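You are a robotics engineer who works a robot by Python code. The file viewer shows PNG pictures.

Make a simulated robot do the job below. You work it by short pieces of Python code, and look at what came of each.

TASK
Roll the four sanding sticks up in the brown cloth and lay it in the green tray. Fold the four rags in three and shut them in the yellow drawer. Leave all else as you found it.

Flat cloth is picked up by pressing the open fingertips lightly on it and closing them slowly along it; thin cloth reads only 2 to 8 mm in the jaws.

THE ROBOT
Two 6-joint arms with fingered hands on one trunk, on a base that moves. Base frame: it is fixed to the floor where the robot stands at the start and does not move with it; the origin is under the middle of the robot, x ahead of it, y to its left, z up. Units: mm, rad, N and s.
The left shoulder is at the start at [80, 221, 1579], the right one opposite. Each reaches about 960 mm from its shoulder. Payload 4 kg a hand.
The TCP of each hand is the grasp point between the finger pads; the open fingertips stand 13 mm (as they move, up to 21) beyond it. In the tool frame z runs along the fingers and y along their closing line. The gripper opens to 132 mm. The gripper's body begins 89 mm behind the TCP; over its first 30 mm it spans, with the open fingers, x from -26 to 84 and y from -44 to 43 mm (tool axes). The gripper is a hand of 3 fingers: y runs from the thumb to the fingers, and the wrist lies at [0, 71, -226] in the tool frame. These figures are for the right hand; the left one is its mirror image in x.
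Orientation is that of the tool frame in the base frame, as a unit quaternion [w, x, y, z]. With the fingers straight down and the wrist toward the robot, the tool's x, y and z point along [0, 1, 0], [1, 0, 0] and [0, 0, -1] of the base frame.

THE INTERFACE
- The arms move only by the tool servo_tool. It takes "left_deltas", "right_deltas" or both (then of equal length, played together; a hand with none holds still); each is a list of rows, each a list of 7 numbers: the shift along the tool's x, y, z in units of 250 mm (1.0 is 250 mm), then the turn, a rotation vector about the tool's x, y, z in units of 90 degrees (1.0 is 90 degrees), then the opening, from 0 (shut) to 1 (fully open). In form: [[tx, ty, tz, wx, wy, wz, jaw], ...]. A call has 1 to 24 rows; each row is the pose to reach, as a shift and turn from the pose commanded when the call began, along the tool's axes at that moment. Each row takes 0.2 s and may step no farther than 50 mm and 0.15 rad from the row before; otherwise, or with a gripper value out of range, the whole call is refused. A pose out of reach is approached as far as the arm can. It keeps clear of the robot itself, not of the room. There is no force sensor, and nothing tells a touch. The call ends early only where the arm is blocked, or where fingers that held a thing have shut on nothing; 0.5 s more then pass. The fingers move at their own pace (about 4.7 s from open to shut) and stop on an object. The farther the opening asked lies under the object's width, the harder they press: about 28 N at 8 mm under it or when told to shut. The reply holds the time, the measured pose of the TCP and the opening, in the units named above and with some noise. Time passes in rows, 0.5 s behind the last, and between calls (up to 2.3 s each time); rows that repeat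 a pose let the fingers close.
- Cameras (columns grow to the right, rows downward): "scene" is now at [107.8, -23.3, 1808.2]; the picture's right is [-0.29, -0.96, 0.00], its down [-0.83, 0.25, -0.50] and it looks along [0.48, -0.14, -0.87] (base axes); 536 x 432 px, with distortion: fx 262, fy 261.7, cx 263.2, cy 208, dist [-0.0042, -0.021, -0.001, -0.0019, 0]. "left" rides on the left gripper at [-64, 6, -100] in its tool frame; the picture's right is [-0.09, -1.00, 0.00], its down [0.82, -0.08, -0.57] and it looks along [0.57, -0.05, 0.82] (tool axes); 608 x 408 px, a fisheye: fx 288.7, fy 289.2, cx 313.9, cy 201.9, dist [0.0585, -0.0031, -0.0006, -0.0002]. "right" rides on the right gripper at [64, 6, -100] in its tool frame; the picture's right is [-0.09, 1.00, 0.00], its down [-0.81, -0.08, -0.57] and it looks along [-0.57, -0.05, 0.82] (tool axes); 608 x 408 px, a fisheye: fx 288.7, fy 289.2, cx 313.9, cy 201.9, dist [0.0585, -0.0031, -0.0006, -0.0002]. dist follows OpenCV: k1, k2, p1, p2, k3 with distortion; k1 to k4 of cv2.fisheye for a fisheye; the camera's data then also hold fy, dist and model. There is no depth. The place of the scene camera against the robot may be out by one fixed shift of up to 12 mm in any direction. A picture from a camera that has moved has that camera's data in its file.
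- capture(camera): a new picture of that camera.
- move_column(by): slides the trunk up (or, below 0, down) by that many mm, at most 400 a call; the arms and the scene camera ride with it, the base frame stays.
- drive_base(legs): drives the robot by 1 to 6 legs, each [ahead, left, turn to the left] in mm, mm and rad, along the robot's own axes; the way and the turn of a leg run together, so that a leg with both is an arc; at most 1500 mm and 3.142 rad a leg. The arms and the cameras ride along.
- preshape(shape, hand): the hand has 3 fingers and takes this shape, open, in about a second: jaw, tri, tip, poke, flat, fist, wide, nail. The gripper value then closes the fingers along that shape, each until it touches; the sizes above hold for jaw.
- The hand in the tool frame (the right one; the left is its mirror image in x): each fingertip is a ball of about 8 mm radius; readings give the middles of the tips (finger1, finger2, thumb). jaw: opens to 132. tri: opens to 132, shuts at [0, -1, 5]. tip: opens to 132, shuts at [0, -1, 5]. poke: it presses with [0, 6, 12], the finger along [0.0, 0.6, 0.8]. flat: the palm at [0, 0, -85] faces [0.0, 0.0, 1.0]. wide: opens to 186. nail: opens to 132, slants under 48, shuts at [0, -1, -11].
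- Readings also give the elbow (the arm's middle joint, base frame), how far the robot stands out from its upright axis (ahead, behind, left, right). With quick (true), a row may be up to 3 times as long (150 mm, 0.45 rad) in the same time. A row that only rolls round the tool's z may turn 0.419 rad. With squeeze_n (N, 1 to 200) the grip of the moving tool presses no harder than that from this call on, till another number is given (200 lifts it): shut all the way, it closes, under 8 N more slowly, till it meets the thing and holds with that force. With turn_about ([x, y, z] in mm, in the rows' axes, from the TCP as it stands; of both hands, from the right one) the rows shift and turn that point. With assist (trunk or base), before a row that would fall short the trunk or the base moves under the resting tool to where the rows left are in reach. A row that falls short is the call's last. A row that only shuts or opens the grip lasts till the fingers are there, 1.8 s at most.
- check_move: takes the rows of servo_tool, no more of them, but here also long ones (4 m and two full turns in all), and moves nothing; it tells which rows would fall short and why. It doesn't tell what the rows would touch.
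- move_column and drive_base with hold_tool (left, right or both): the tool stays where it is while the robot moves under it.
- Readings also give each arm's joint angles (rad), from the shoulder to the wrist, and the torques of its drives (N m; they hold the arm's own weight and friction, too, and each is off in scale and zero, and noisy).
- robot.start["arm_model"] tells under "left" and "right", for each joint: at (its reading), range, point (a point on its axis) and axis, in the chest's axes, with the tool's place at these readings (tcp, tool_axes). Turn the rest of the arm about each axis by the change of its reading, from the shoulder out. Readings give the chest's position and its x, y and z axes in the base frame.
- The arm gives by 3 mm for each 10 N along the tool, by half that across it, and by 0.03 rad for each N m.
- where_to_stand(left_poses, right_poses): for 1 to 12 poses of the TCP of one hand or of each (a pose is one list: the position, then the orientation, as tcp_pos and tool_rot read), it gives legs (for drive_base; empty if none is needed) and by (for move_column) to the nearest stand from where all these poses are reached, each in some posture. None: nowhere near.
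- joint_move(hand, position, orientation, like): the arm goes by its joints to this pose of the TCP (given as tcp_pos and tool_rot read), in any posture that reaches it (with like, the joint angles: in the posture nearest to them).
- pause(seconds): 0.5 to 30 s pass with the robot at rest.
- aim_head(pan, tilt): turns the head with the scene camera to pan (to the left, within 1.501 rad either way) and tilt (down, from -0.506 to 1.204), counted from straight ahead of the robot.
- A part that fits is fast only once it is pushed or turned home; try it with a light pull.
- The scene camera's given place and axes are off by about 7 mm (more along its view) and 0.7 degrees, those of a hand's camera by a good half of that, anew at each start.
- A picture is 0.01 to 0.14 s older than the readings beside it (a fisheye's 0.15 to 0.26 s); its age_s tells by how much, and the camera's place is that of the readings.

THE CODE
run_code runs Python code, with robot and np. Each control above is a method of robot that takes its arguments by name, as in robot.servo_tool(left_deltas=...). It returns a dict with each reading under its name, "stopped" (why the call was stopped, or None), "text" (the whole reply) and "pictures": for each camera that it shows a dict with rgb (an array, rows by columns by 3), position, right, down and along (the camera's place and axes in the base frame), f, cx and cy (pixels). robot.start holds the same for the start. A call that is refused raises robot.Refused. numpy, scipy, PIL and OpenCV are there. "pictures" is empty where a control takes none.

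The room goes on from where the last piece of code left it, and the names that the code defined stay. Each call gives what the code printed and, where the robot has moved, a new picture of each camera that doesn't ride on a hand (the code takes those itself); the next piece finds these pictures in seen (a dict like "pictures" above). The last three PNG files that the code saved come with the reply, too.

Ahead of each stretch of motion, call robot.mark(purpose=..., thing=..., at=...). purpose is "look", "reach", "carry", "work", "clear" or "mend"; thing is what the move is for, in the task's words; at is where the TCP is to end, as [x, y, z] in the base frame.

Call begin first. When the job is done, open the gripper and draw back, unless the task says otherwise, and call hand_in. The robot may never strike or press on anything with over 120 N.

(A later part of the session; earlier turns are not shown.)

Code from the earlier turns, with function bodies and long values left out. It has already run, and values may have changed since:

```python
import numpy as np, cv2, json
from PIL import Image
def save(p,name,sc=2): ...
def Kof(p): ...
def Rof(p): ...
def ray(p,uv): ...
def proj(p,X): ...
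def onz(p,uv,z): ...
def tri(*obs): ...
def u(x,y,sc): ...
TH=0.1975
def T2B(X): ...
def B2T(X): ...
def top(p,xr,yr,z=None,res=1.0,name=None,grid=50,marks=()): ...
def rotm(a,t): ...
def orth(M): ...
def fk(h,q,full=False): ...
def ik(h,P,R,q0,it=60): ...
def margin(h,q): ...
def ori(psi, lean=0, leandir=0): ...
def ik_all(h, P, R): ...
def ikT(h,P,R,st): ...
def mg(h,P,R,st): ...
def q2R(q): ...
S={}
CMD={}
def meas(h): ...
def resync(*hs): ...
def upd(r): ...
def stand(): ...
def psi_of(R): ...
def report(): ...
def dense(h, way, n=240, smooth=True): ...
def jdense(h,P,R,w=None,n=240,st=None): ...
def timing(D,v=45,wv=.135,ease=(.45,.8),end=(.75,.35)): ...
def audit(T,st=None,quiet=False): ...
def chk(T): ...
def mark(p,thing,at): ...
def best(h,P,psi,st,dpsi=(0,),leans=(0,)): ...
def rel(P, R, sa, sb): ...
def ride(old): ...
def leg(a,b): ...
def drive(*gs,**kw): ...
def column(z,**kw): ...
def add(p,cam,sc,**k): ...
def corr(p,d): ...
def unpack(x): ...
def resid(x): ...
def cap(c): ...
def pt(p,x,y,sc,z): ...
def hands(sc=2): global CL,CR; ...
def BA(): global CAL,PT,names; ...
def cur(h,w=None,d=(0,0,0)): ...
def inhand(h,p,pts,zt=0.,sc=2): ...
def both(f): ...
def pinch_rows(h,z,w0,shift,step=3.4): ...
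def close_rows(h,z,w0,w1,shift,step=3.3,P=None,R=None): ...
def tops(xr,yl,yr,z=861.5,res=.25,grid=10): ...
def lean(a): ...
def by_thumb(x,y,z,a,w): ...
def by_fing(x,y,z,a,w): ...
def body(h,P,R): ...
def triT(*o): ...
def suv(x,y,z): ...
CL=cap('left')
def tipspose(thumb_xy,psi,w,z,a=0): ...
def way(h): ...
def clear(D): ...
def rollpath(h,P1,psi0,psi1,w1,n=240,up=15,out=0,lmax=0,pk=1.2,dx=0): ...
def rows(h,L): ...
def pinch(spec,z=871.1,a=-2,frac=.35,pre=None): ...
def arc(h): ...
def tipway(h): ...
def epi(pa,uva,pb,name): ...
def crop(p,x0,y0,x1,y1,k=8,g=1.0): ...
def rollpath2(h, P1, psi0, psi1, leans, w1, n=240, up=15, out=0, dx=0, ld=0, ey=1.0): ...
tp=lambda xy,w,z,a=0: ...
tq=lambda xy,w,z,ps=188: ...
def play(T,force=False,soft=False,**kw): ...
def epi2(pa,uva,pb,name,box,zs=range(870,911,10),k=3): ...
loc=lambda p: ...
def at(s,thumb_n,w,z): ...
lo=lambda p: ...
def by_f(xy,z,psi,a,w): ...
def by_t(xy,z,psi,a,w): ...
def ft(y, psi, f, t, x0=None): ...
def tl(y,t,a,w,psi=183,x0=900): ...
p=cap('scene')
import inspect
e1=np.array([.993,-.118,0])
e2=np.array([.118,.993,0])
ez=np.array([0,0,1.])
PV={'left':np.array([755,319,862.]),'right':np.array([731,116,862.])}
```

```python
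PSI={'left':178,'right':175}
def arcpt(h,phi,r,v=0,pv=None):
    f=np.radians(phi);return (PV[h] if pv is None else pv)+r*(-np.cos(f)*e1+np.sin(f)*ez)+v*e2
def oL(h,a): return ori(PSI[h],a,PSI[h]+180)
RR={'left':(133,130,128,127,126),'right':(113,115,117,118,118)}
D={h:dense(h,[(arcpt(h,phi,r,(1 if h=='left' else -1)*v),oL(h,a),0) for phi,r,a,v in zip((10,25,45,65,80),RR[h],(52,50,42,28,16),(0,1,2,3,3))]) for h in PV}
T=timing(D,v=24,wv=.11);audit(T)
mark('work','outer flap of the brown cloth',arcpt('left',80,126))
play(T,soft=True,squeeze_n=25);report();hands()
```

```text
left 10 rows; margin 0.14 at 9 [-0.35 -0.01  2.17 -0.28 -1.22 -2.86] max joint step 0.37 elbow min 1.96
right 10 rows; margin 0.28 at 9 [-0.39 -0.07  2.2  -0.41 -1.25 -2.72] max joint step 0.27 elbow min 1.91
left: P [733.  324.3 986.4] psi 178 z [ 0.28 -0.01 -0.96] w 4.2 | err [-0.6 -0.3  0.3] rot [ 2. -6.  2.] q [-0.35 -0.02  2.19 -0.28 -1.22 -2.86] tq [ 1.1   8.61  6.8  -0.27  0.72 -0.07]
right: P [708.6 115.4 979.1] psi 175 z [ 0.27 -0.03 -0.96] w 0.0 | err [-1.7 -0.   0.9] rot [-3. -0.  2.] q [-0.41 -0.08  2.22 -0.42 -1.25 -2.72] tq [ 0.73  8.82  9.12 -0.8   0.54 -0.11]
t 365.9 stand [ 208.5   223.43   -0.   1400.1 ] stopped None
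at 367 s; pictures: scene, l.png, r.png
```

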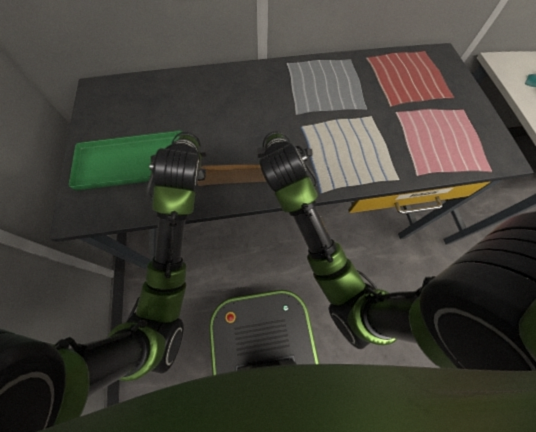

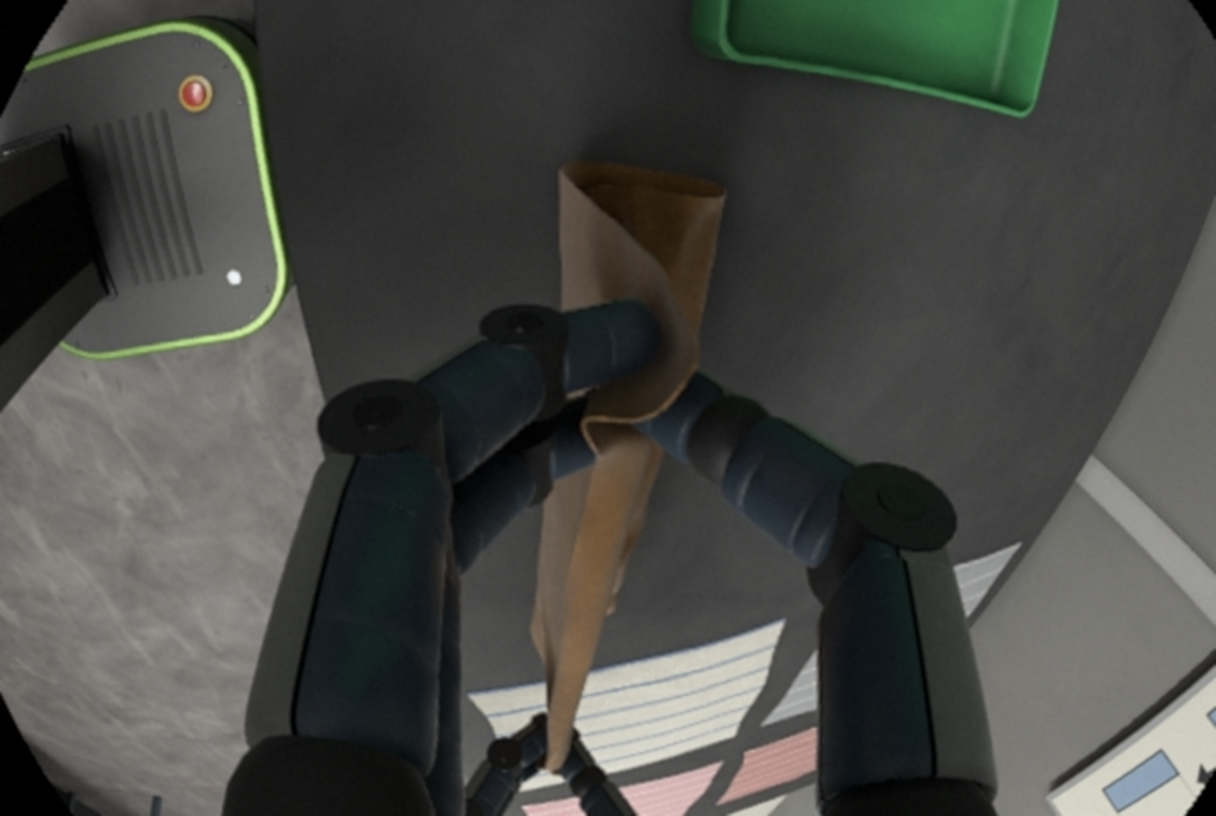

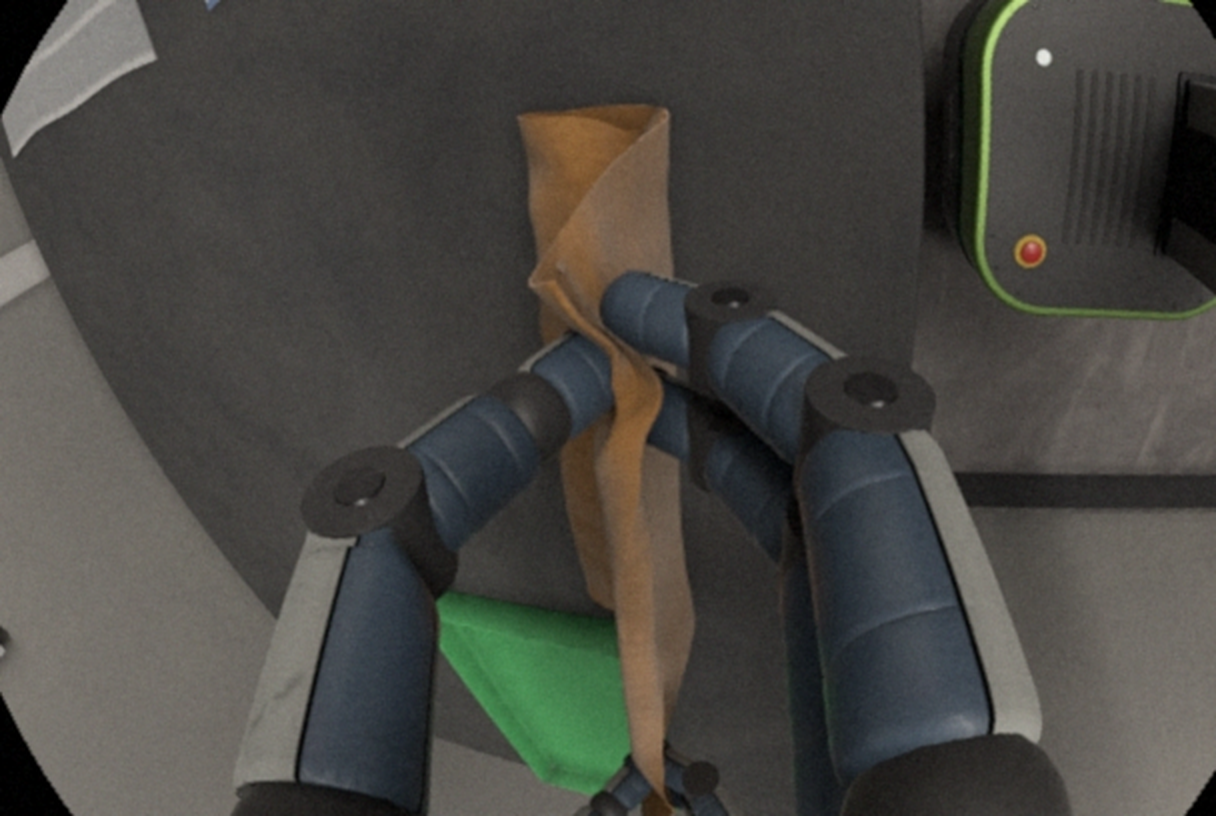

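```python
print('L near fold',pt(CL,562,170,2,868),'far',pt(CL,725,190,2,872))
print('R near fold',pt(CR,667,110,2,868),'far',pt(CR,518,116,2,875))
print('left end near fold tri',triT((CL,u(561,170,2)),(CR,u(694,625,2))))
print('right end near fold tri',triT((CL,u(531,628,2)),(CR,u(668,111,2))))
print('left end far tri',triT((CL,u(725,190,2)),(CR,u(590,597,2))))
print('right end far tri',triT((CL,u(613,612,2)),(CR,u(518,116,2))))
a=crop(CL,480,140,780,816,k=3,g=.7);b=crop(CR,470,90,770,766,k=3,g=.7);Image.fromarray(np.hstack([a,b])).save('t1.png')
p=seen['scene'];Image.fromarray(crop(p,360,260,600,420,k=8,g=.8)).save('t2.png')
```

```text
L near fold [739.68 342.46 868.  ] far [805.6  334.69 872.  ]
R near fold [718.43  76.9  868.  ] far [771.48  69.54 875.  ]
left end near fold tri (array([736.2 , 346.54, 885.59]), array([0.2, 0.2]))
right end near fold tri (array([714.13,  76.05, 881.16]), array([0.8, 0.8]))
left end far tri (array([801.3 , 337.15, 881.22]), array([0.3, 0.3]))
right end far tri (array([768.99,  69.48, 877.26]), array([1.2, 1.2]))
at 367 s; pictures: t1.png, t2.png
```

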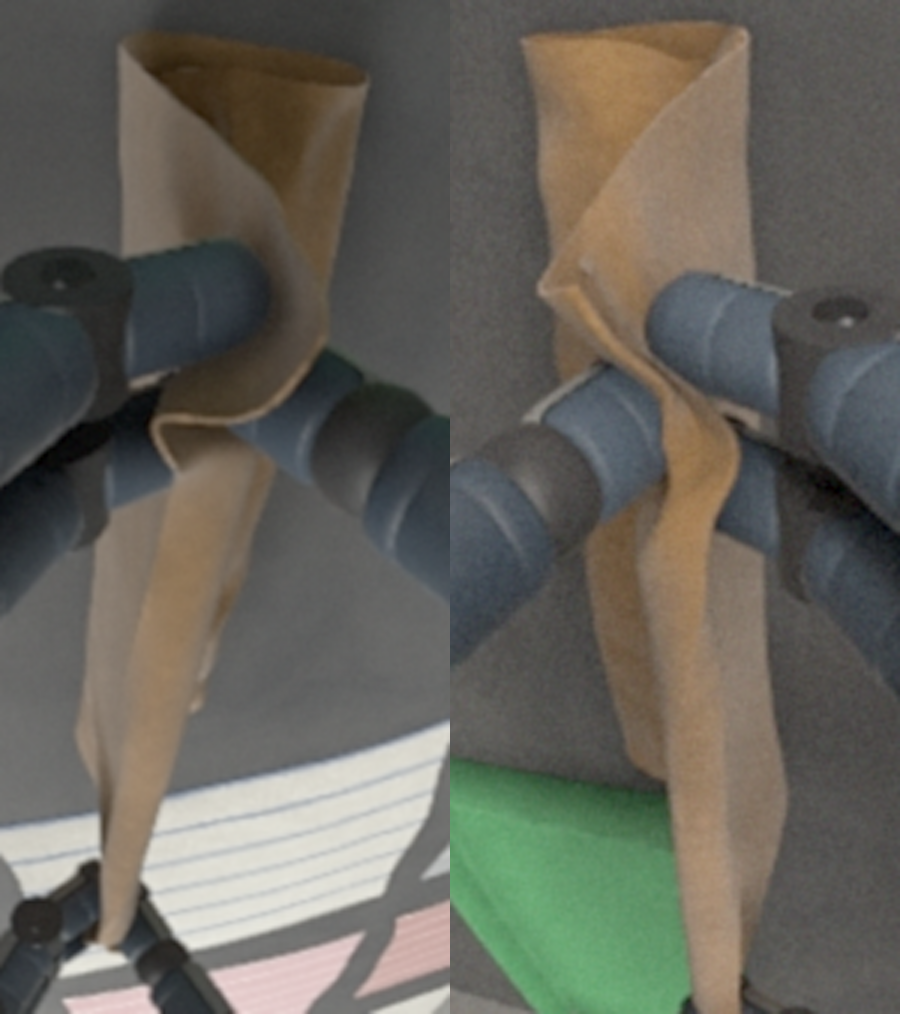

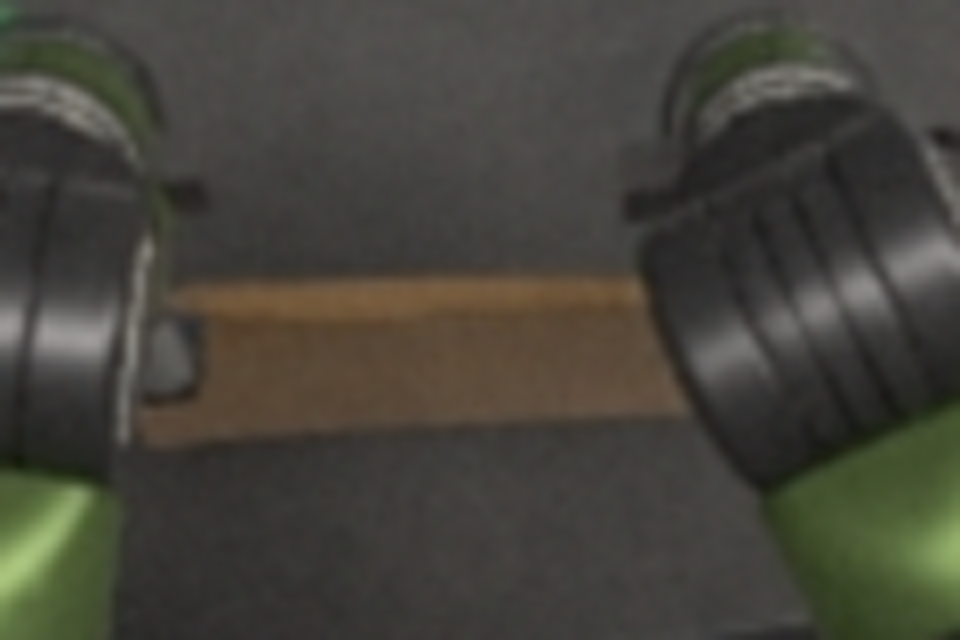

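```python
RT={'left':104,'right':97}
def w2(h):
    v=3*(1 if h=='left' else -1);pv=PV[h]+ez*25;r=RT[h]
    L=[(arcpt(h,phi,r+dr,v,pv),oL(h,a),0) for phi,dr,a in ((100,0,4),(125,1,-8),(150,2,-16),(170,3,-16))]
    L.append((PV[h]+e1*(r+2)+e2*v+ez*17,oL(h,-8),0))
    return L
T=timing({h:dense(h,w2(h)) for h in PV},v=22,wv=.11);audit(T)
mark('work','outer flap of the brown cloth',w2('left')[-1][0])
play(T,soft=True,squeeze_n=25);report();hands()
```

```text
Traceback (most recent call last):
  File "code147", line 7, in <module>
    T=timing({h:dense(h,w2(h)) for h in PV},v=22,wv=.11);audit(T)
                                                         ~~~~~^^^
  File "code9", line 57, in audit
    st=st or stand();ok=True
             ~~~~~^^
  File "code9", line 14, in stand
    c=B2T(S['chest position']);a=RT.T@np.array(S['chest axes'][0]);return (c[0],c[1],np.arctan2(a[1],a[0]),c[2])
  File "code5", line 5, in B2T
    def B2T(X): return np.array(X,float)@RT
                       ~~~~~~~~~~~~~~~~~^~~
ValueError: matmul: Input operand 1 does not have enough dimensions (has 0, gufunc core with signature (n?,k),(k,m?)->(n?,m?) requires 1)
at 367 s; pictures: none, as the robot has not moved
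```

```python
RT=rotm([0,0,1],TH)
print(B2T(S['left_tcp_pos']),stand())
import types,builtins
used=set()
def names(c):
    s=set(c.co_names)
    for k in c.co_consts:
        if isinstance(k,types.CodeType): s|=names(k)
    return s
G=globals()
for k,f in list(G.items()):
    if isinstance(f,types.FunctionType) and f.__globals__ is G: used|={n for n in names(f.__code__) if n in G and not callable(G[n]) and not isinstance(G[n],types.ModuleType)}
print(sorted(used))
```

```text
[732.98 324.28 986.4 ] (np.float64(208.49478815982923), np.float64(223.43295036808678), np.float64(-0.001241917596392379), np.float64(1400.1))
['AM', 'CAL', 'CL', 'CMD', 'CR', 'G', 'IDX', 'OB', 'PS', 'PSI', 'PT', 'PV', 'R', 'R1', 'RT', 'S', 'SC', 'T', 'TIP', 'WMAX', 'ZT', 'ax', 'ay', 'e1', 'e2', 'ez', 'nn', 'ny', 'piv', 'r_', 're', 'robot', 'x', 'y1']
at 367 s; pictures: none, as the robot has not moved
```

```python
_g=globals()
print({k:[n for n in names(f.__code__) if n in('G','PSI','PV','e1','e2','ez')] for k,f in list(_g.items()) if isinstance(f,types.FunctionType) and f.__globals__ is _g and any(n in('G','PSI','PV','e1','e2','ez') for n in names(f.__code__))})
G=None
RAD={'left':104,'right':97}
def wy2(h):
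    v=3*(1 if h=='left' else -1);pv=PV[h]+ez*25;r=RAD[h]
    L=[(arcpt(h,phi,r+dr,v,pv),oL(h,a),0) for phi,dr,a in ((100,0,4),(125,1,-8),(150,2,-16),(170,3,-16))]
    L.append((PV[h]+e1*(r+2)+e2*v+ez*17,oL(h,-8),0))
    return L
T=timing({h:dense(h,wy2(h)) for h in PV},v=22,wv=.11);audit(T)
mark('work','outer flap of the brown cloth',wy2('left')[-1][0])
play(T,soft=True,squeeze_n=25);report();hands()
```

```text
{'way': ['G'], 'arcpt': ['ez', 'PV', 'e1', 'e2'], 'oL': ['PSI'], 'w2': ['e2', 'ez', 'PV', 'e1']}
left 11 rows; margin 0.05 at 6 [-0.24  0.57  1.32 -0.08 -1.48 -2.95] max joint step 0.16 elbow min 1.19
right 11 rows; margin 0.12 at 6 [-0.19  0.46  1.49 -0.11 -1.54 -2.89] max joint step 0.13 elbow min 1.37
left: P [860.3 309.3 879.5] psi 178 z [-0.14  0.   -0.99] w 4.2 | err [-0.3 -0.2  0.5] rot [-1.  1. -1.] q [-0.24  0.48  1.29 -0.12 -1.22 -2.92] tq [ 0.72 17.78  7.27 -0.18  0.49 -0.06]
right: P [828.4 101.6 880. ] psi 175 z [-0.14  0.01 -0.99] w 0.0 | err [-0.5  0.3  1. ] rot [-0.  2.  5.] q [-0.2   0.37  1.46 -0.15 -1.29 -2.85] tq [ 0.87 17.76  9.18 -0.35  0.39 -0.1 ]
t 370.4 stand [ 210.51  223.34   -0.   1400.1 ] stopped None
at 371 s; pictures: scene, l.png, r.png
```

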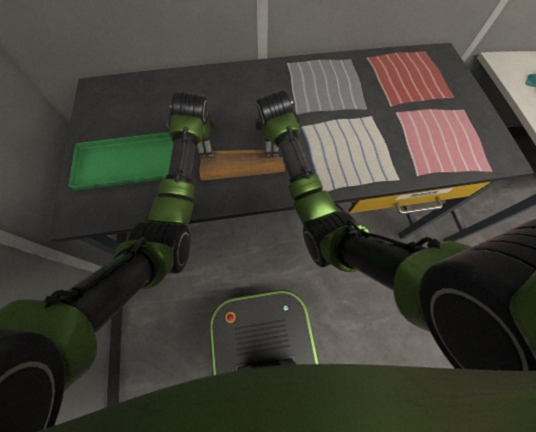

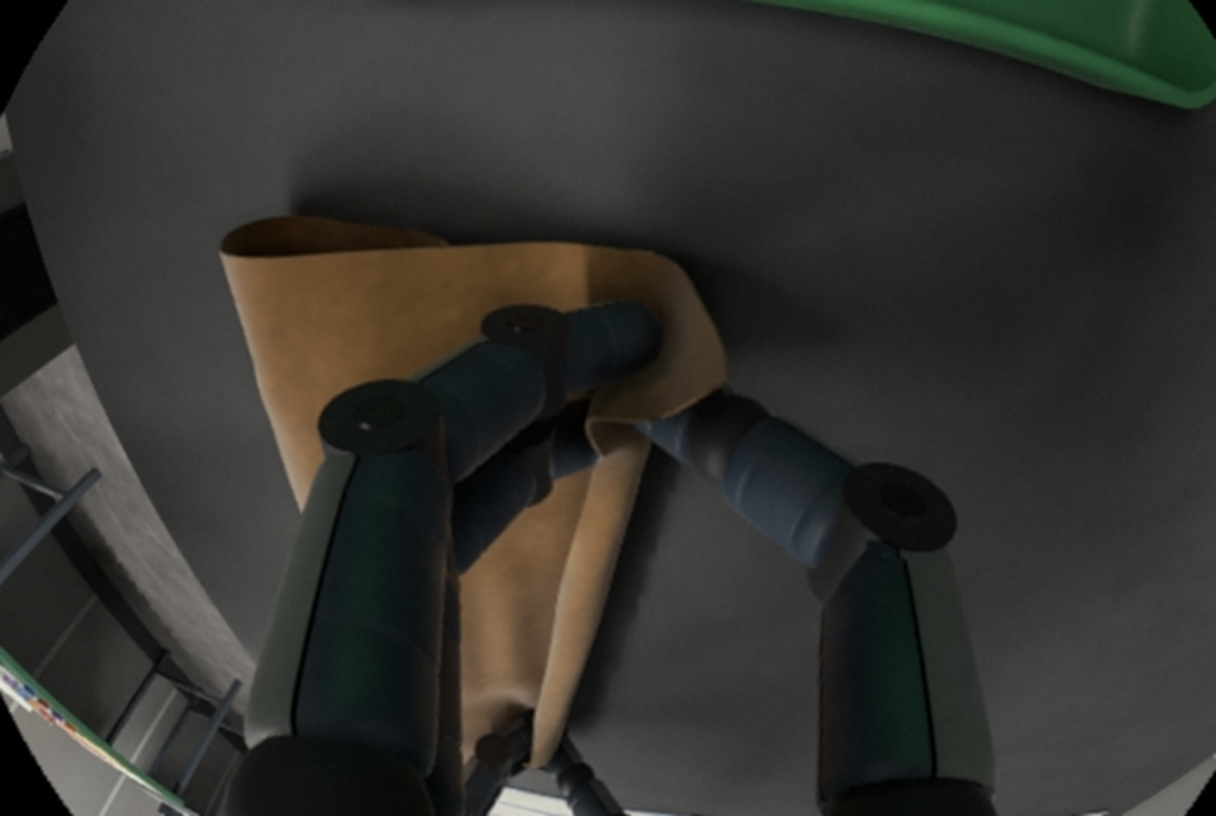

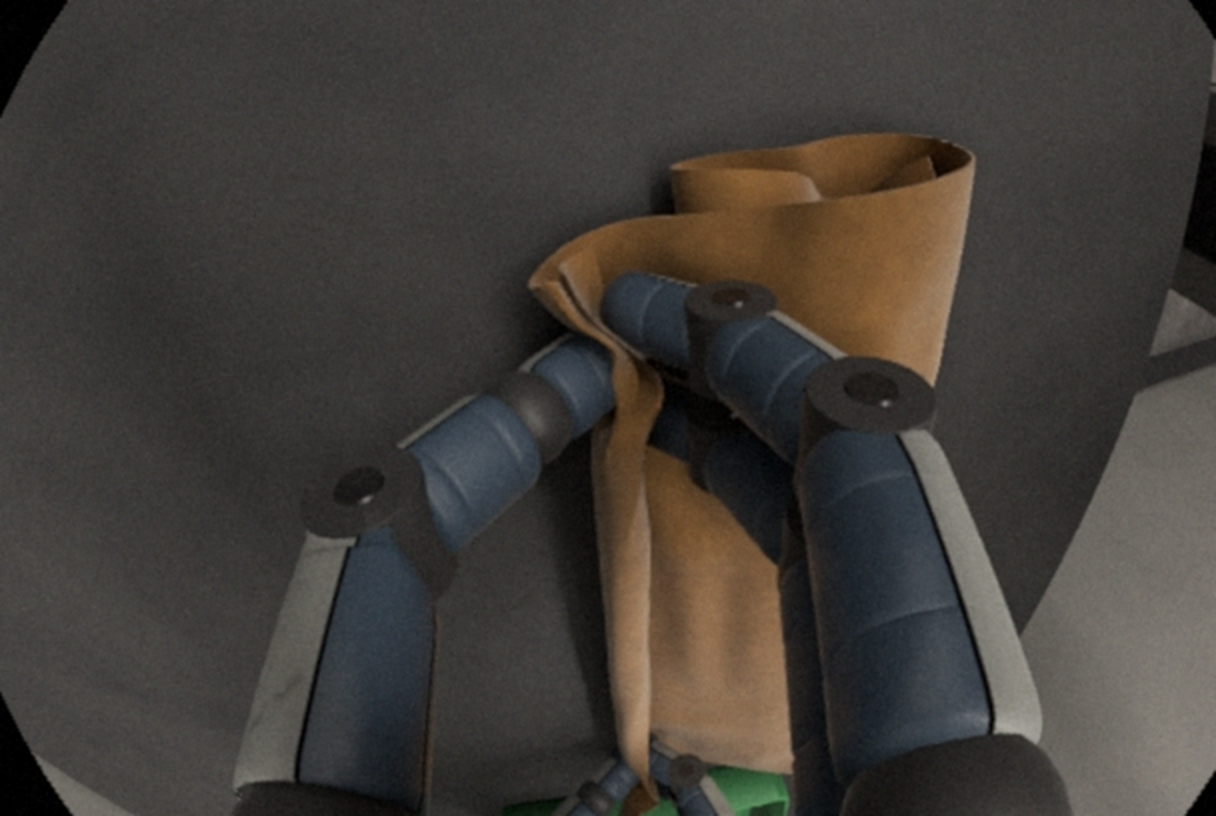

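```python
for z in (872,880,888): print(z,'L near',pt(CL,221,250,2,z),'far',pt(CL,450,245,2,z),'R near',pt(CR,974,160,2,z),'far',pt(CR,671,167,2,z))
p=seen['scene'];top(p,(680,900),(50,420),z=880,res=1/3,name='t2.png',grid=50)
```

```text
872 L near [750.45 331.55 872.  ] far [817.88 334.62 872.  ] R near [742.59  72.07 872.  ] far [811.14  64.66 872.  ]
880 L near [759.13 334.8  880.  ] far [821.65 337.65 880.  ] R near [749.11  69.63 880.  ] far [812.56  62.77 880.  ]
888 L near [767.81 338.05 888.  ] far [825.41 340.67 888.  ] R near [755.63  67.19 888.  ] far [813.97  60.88 888.  ]
at 371 s; pictures: t2.png
```

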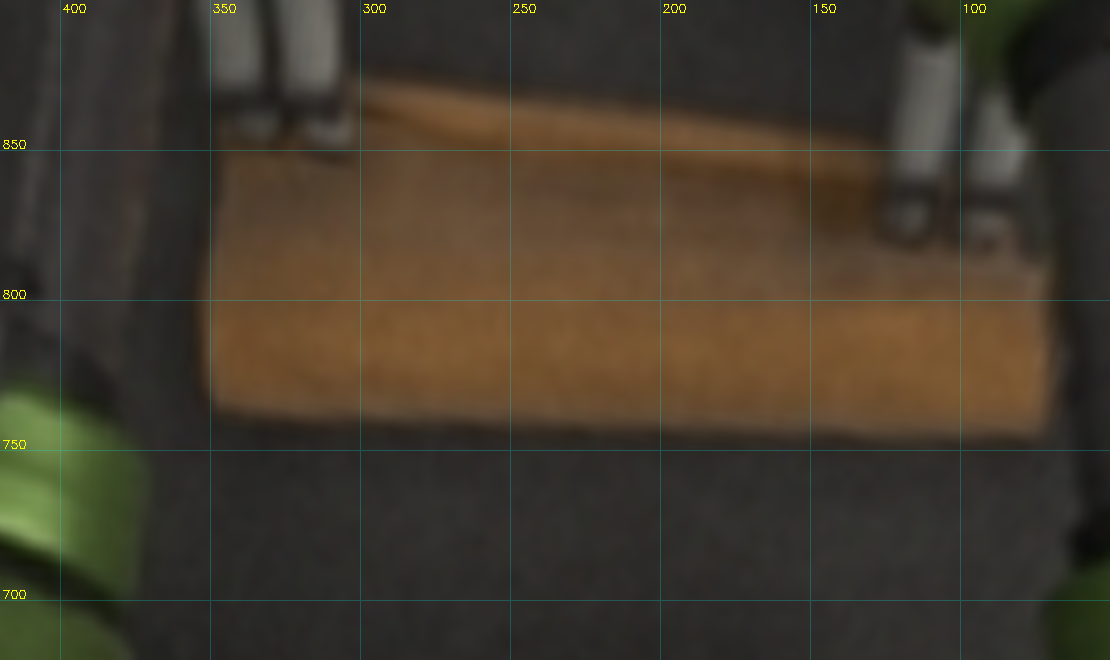

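```python
def rel(h):
    P0=CMD[h][0];f0=P0+CMD[h][1]@np.array([0,8.5,5]);L=[]
    for i,(d,z,a,w) in enumerate(((1,873,-4,5),(4,872,0,11),(9,871.5,2,17),(15,871.5,4,23),(22,872,5,29),(28,876,5,35),(32,888,4,41),(32,905,2,47))):
        L.append(by_f((f0+e1*d)[:2],z,PSI[h],a,w))
    return L
T=both(rel);audit(T)
mark('clear','brown cloth',T['left'][-1][0])
play(T,soft=True);report();hands()
```

```text
left 8 rows; margin 0.09 at 0 [-0.25  0.44  1.32 -0.14 -1.15 -2.91] max joint step 0.06 elbow min 1.25
right 8 rows; margin 0.15 at 7 [-0.19  0.42  1.43 -0.2  -1.15 -2.85] max joint step 0.07 elbow min 1.43
left: P [914.5 304.9 912. ] psi 178 z [ 0.04 -0.   -1.  ] w 46.0 | err [-0.6 -0.   0.9] rot [-2. -3.  0.] q [-0.24  0.52  1.28 -0.16 -1.08 -2.91] tq [ 0.2  19.06  7.51 -0.08  0.55 -0.09]
right: P [882.7  95.5 912. ] psi 175 z [ 0.04 -0.   -1.  ] w 46.8 | err [-0.6 -0.1  0.9] rot [-1. -3.  6.] q [-0.19  0.41  1.46 -0.2  -1.16 -2.85] tq [ 0.09 19.08  9.81 -0.09  0.4  -0.1 ]
t 374.0 stand [ 211.03  223.34   -0.   1400.1 ] stopped None
at 374 s; pictures: scene, l.png, r.png
```

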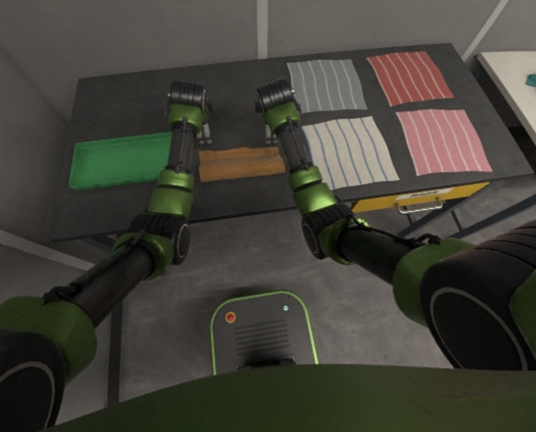

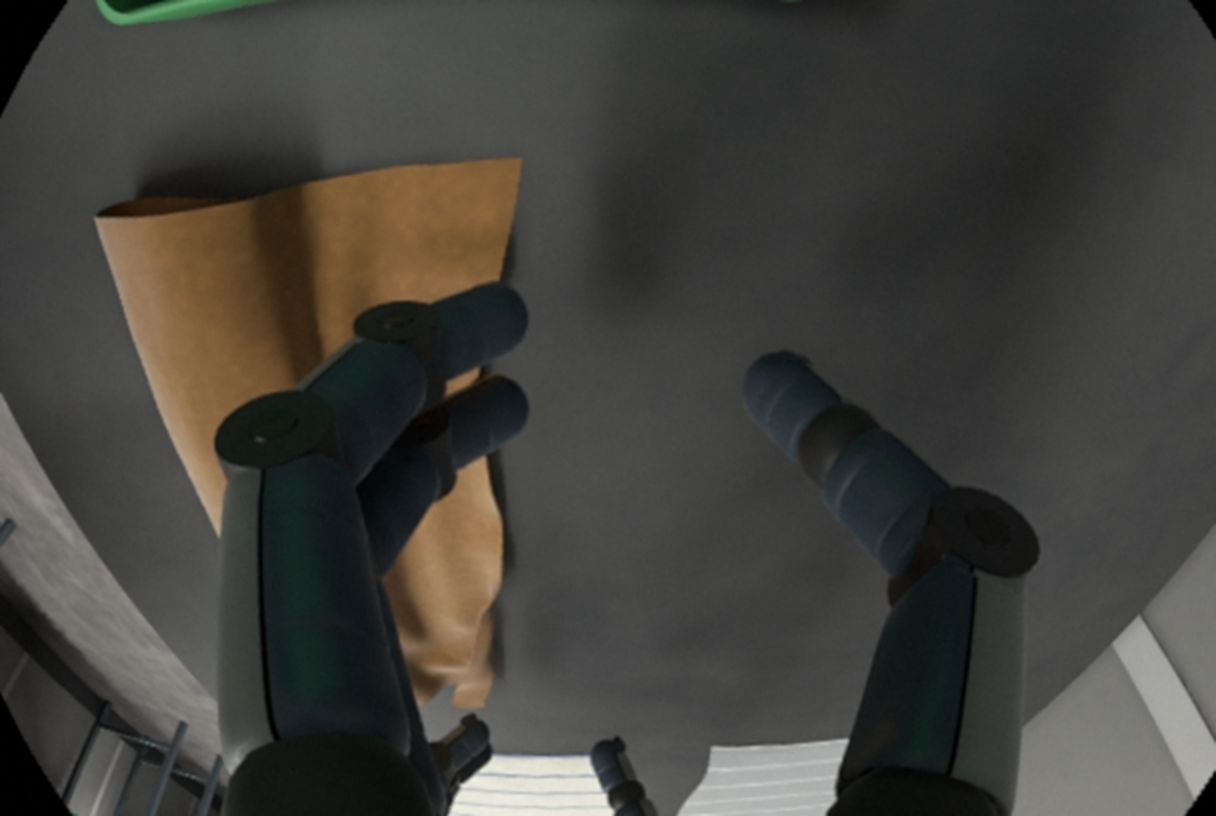

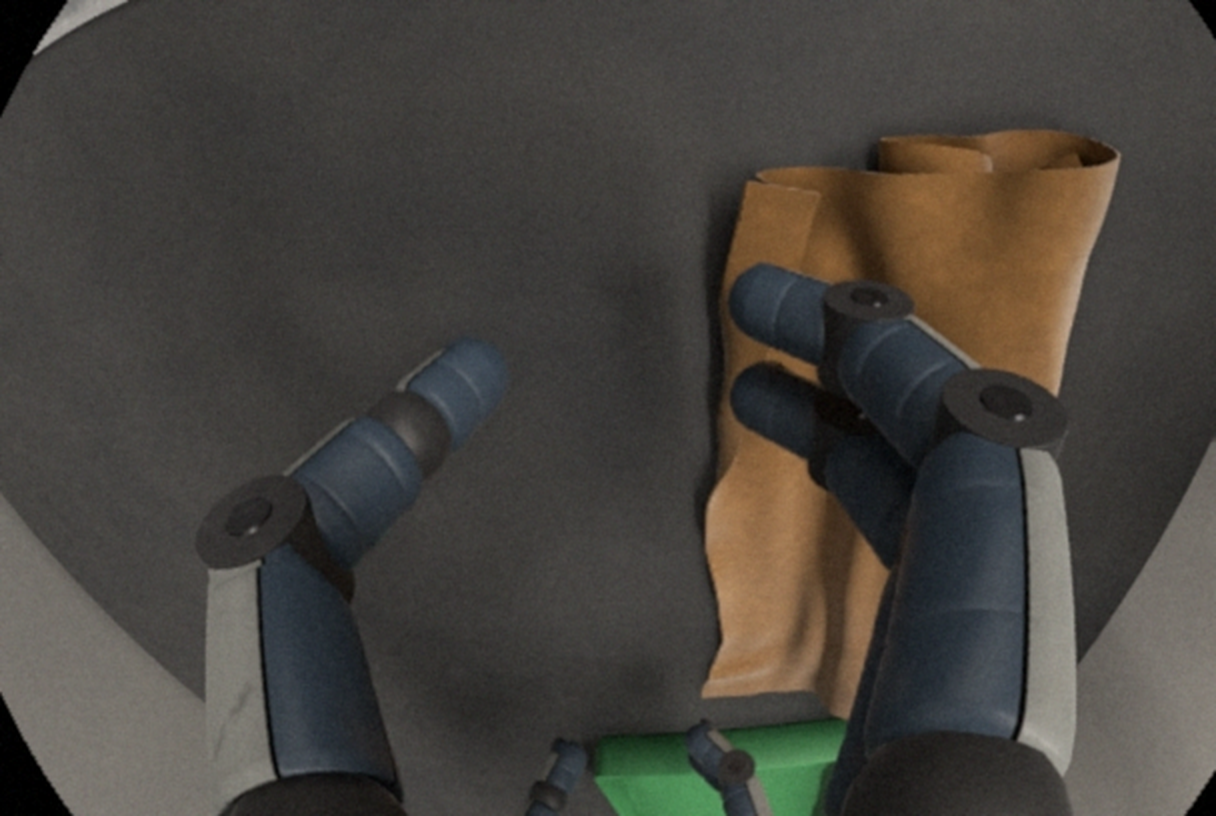

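```python
p=seen['scene'];top(p,(700,1000),(30,800),z=875,res=.6,name='t2.png',grid=50)
a=top(CL,(720,920),(30,380),z=880,res=.4,grid=20);b=top(CR,(720,920),(30,380),z=880,res=.4,grid=20);Image.fromarray(((np.vstack([a,b])/255.)**.8*255).astype(np.uint8)).save('t1.png')
```

```text
at 374 s; pictures: t2.png, t1.png
```

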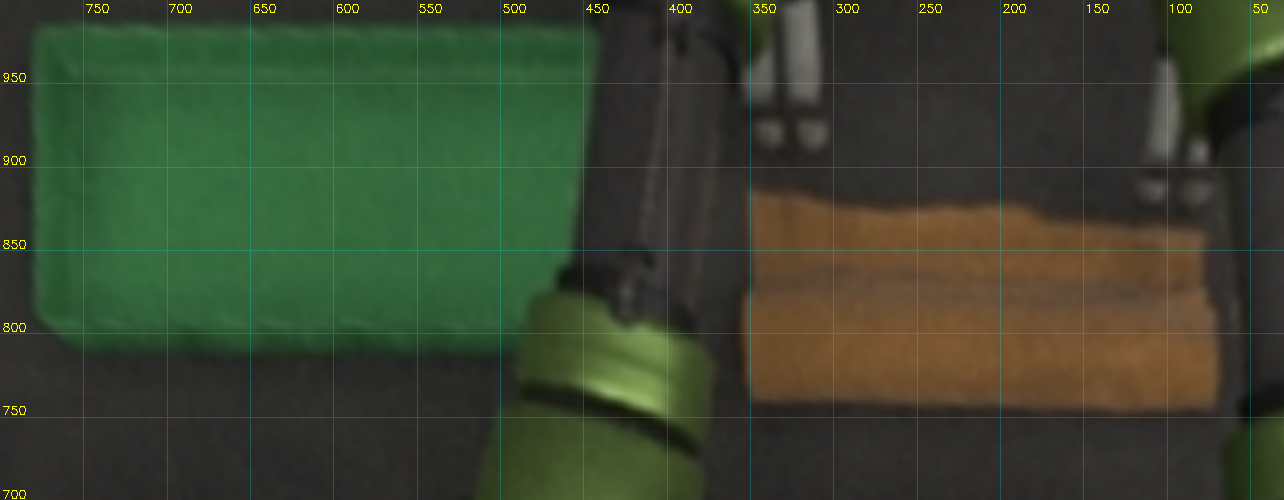

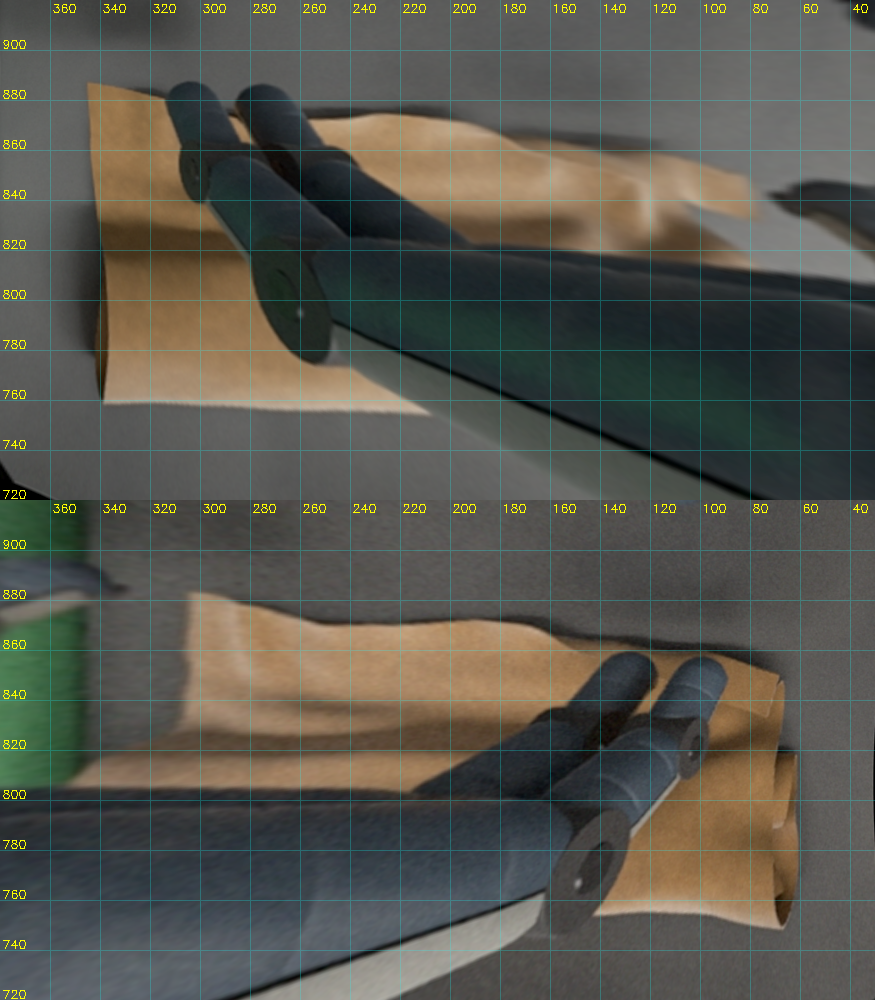

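```python
print(S['left_fingertips'],S['stands out'])
for st in [(330,380,0,1400),(380,380,0,1400),(420,380,0,1400),(420,400,0,1400),(460,380,0,1400),(460,400,0,1400),(420,380,0,1450),(460,380,0,1450)]:
    print(st,[(y,psi,[round(float(mg('left',(x,y,z),ori(psi),st)),2) for x,z in((850,930),(885,880))]) for y in (550,565) for psi in(178.5,182)])
```

```text
[[-12.0, 32.3, 5.6], [12.0, 31.6, 5.6], [0.2, -32.3, 4.0]] [780.0, 290.0, 310.0, 300.0]
(330, 380, 0, 1400) [(550, 178.5, [-0.04, -0.04]), (550, 182, [0.02, 0.03]), (565, 178.5, [-0.08, -0.08]), (565, 182, [-0.01, -0.01])]
(380, 380, 0, 1400) [(550, 178.5, [-0.03, -0.03]), (550, 182, [0.04, 0.05]), (565, 178.5, [-0.07, -0.07]), (565, 182, [-0.0, 0.0])]
(420, 380, 0, 1400) [(550, 178.5, [-0.01, -0.01]), (550, 182, [0.06, 0.06]), (565, 178.5, [-0.05, -0.06]), (565, 182, [0.02, 0.02])]
(420, 400, 0, 1400) [(550, 178.5, [0.05, 0.05]), (550, 182, [0.12, 0.12]), (565, 178.5, [0.01, 0.01]), (565, 182, [0.08, 0.08])]
(460, 380, 0, 1400) [(550, 178.5, [0.02, 0.01]), (550, 182, [0.09, 0.09]), (565, 178.5, [-0.03, -0.04]), (565, 182, [0.04, 0.04])]
(460, 400, 0, 1400) [(550, 178.5, [0.09, 0.08]), (550, 182, [0.16, 0.16]), (565, 178.5, [0.04, 0.03]), (565, 182, [0.11, 0.11])]
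(420, 380, 0, 1450) [(550, 178.5, [0.01, 0.01]), (550, 182, [0.08, 0.09]), (565, 178.5, [-0.04, -0.05]), (565, 182, [0.03, 0.04])]
(460, 380, 0, 1450) [(550, 178.5, [0.04, 0.03]), (550, 182, [0.12, 0.11]), (565, 178.5, [-0.02, -0.03]), (565, 182, [0.06, 0.06])]
at 374 s; pictures: none, as the robot has not moved
```

```python
p=seen['scene']
im=top(p,(100,1100),(-300,1000),z=0,res=1.3,grid=100);Image.fromarray(((im/255.)**.6*255).astype(np.uint8)).save('t1.png')
Image.fromarray(crop(p,80,380,760,780,k=3,g=.55)).save('t2.png')
for z in (200,300,400): print(z,[np.round(pt(p,x,y,1,z)) for x,y in((212,335),(313,320),(260,293))])
```

```text
200 [array([297., 467., 200.]), array([288., -37., 200.]), array([457., 206., 200.])]
300 [array([298., 449., 300.]), array([289., -19., 300.]), array([446., 207., 300.])]
400 [array([298., 431., 400.]), array([291.,  -2., 400.]), array([436., 207., 400.])]
at 374 s; pictures: t1.png, t2.png
```

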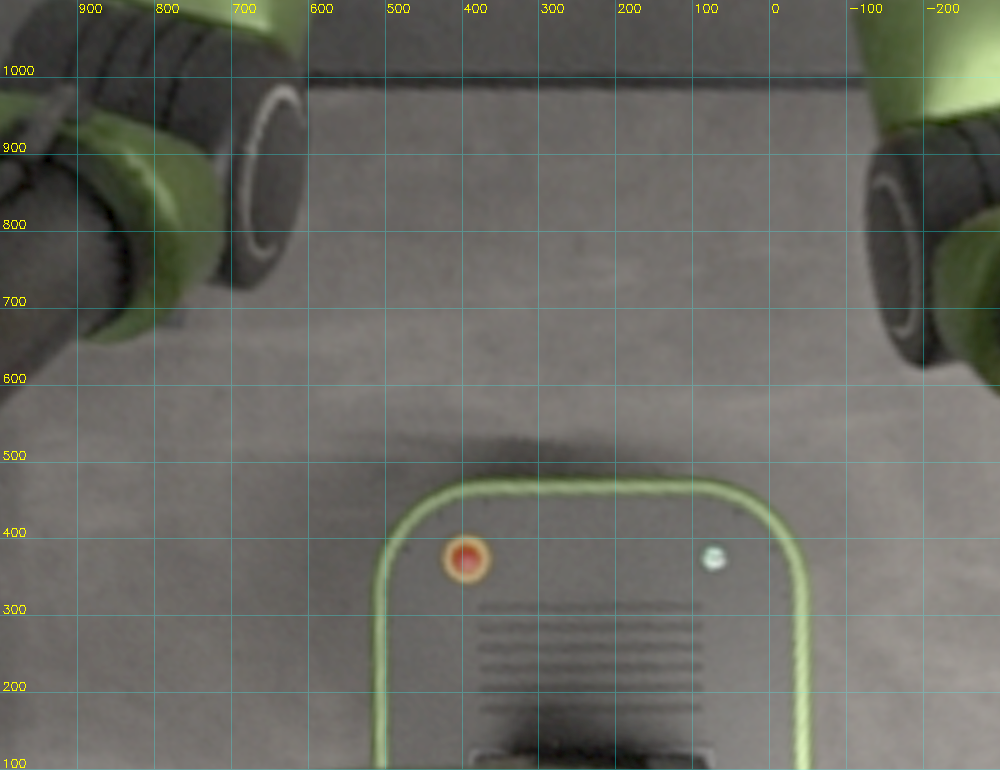

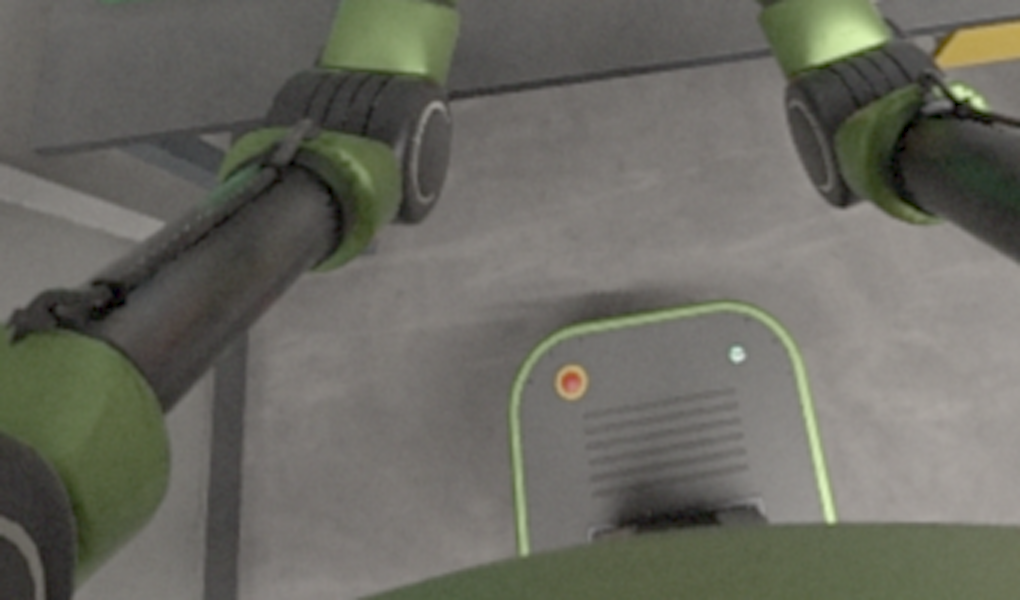

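```python
D={'left':dense('left',[((870,272,930),ori(178.3),60),((788,206,918),ori(178.5),86)]),
   'right':dense('right',[((850,70,950),ori(177),48),((815,50,965),ori(178),48)])}
T=timing(D,v=30);audit(T);clear(D)
mark('reach','rolled brown cloth',(788,206,878))
play(T);report();hands();print(S['left_fingertips'])
```

```text
left 8 rows; margin 0.11 at 0 [-0.26  0.52  1.29 -0.17 -1.11 -2.9 ] max joint step 0.07 elbow min 1.29
right 8 rows; margin -0.01 at 7 [-0.11  0.29  1.8  -0.09 -1.4  -3.02] max joint step 0.06 elbow min 1.46
0 [915. 305. 911.] [883.  96. 911.] [ 0.03 -0.   -1.  ] 208 (np.int64(6), np.int64(6)) 208
20 [905. 297. 918.] [879.  92. 918.] [ 0.03 -0.   -1.  ] 203 (np.int64(6), np.int64(6)) 203
40 [894. 290. 923.] [875.  88. 925.] [ 0.02 -0.   -1.  ] 199 (np.int64(6), np.int64(6)) 199
60 [883. 282. 928.] [870.  84. 931.] [ 0.01 -0.   -1.  ] 195 (np.int64(6), np.int64(6)) 195
80 [873. 274. 930.] [865.  81. 937.] [ 0. -0. -1.] 191 (np.int64(6), np.int64(6)) 191
100 [862. 266. 930.] [860.  77. 942.] [ 0.  0. -1.] 187 (np.int64(6), np.int64(6)) 187
120 [852. 258. 930.] [855.  73. 947.] [ 0.  0. -1.] 183 (np.int64(6), np.int64(6)) 183
140 [841. 249. 929.] [849.  69. 951.] [ 0.  0. -1.] 180 (np.int64(6), np.int64(6)) 180
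160 [830. 241. 929.] [843.  65. 954.] [ 0.  0. -1.] 176 (np.int64(6), np.int64(6)) 176
180 [820. 232. 927.] [836.  62. 958.] [ 0.  0. -1.] 172 (np.int64(3), np.int64(1)) 173
200 [809. 224. 925.] [829.  58. 961.] [ 0.  0. -1.] 166 (np.int64(3), np.int64(1)) 170
220 [798. 215. 922.] [822.  54. 963.] [ 0.  0. -1.] 161 (np.int64(3), np.int64(1)) 167
right 8 rows; margin -0.01 at 7 [-0.11  0.29  1.8  -0.09 -1.4  -3.02] max joint step 0.06 elbow min 1.46
Traceback (most recent call last):
  File "code155", line 5, in <module>
    play(T);report();hands();print(S['left_fingertips'])
    ~~~~^^^
  File "code93", line 2, in play
    if not audit(T,quiet=True) and not force: raise RuntimeError('audit')
                                              ^^^^^^^^^^^^^^^^^^^^^^^^^^^
RuntimeError: audit
at 374 s; pictures: none, as the robot has not moved
```

```python
D={'left':dense('left',[((870,272,930),ori(178.3),60),((788,206,918),ori(178.5),86)]),
   'right':dense('right',[((850,72,950),ori(173),48),((810,55,960),ori(171),48)])}
T=timing(D,v=30);audit(T)
mark('reach','rolled brown cloth',(788,206,878))
play(T);report();hands();print(S['left_fingertips'])
```

```text
left 8 rows; margin 0.11 at 0 [-0.26  0.52  1.29 -0.17 -1.11 -2.9 ] max joint step 0.07 elbow min 1.29
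right 8 rows; margin 0.12 at 5 [-0.14  0.32  1.74 -0.19 -1.38 -2.88] max joint step 0.06 elbow min 1.46
left: P [787.4 205.9 918.1] psi 179 z [ 0.  0. -1.] w 87.1 | err [-0.6 -0.1  0.1] rot [ 4. -2.  0.] q [-0.51  0.32  1.62 -0.32 -1.31 -2.68] tq [ 0.51 15.17  7.39 -0.12  0.52  0.01]
right: P [808.8  55.1 961.1] psi 171 z [ 0. -0. -1.] w 47.8 | err [-1.2  0.1  1.1] rot [-0. -3.  5.] q [-0.14  0.27  1.82 -0.19 -1.42 -2.88] tq [-0.42 15.37  9.95 -0.29  0.34  0.01]
t 377.1 stand [ 210.2   222.79   -0.   1400.1 ] stopped None
[[-12.7, 51.0, 6.3], [12.4, 49.8, 6.0], [-0.2, -51.3, 3.5]]
at 377 s; pictures: scene, l.png, r.png
```

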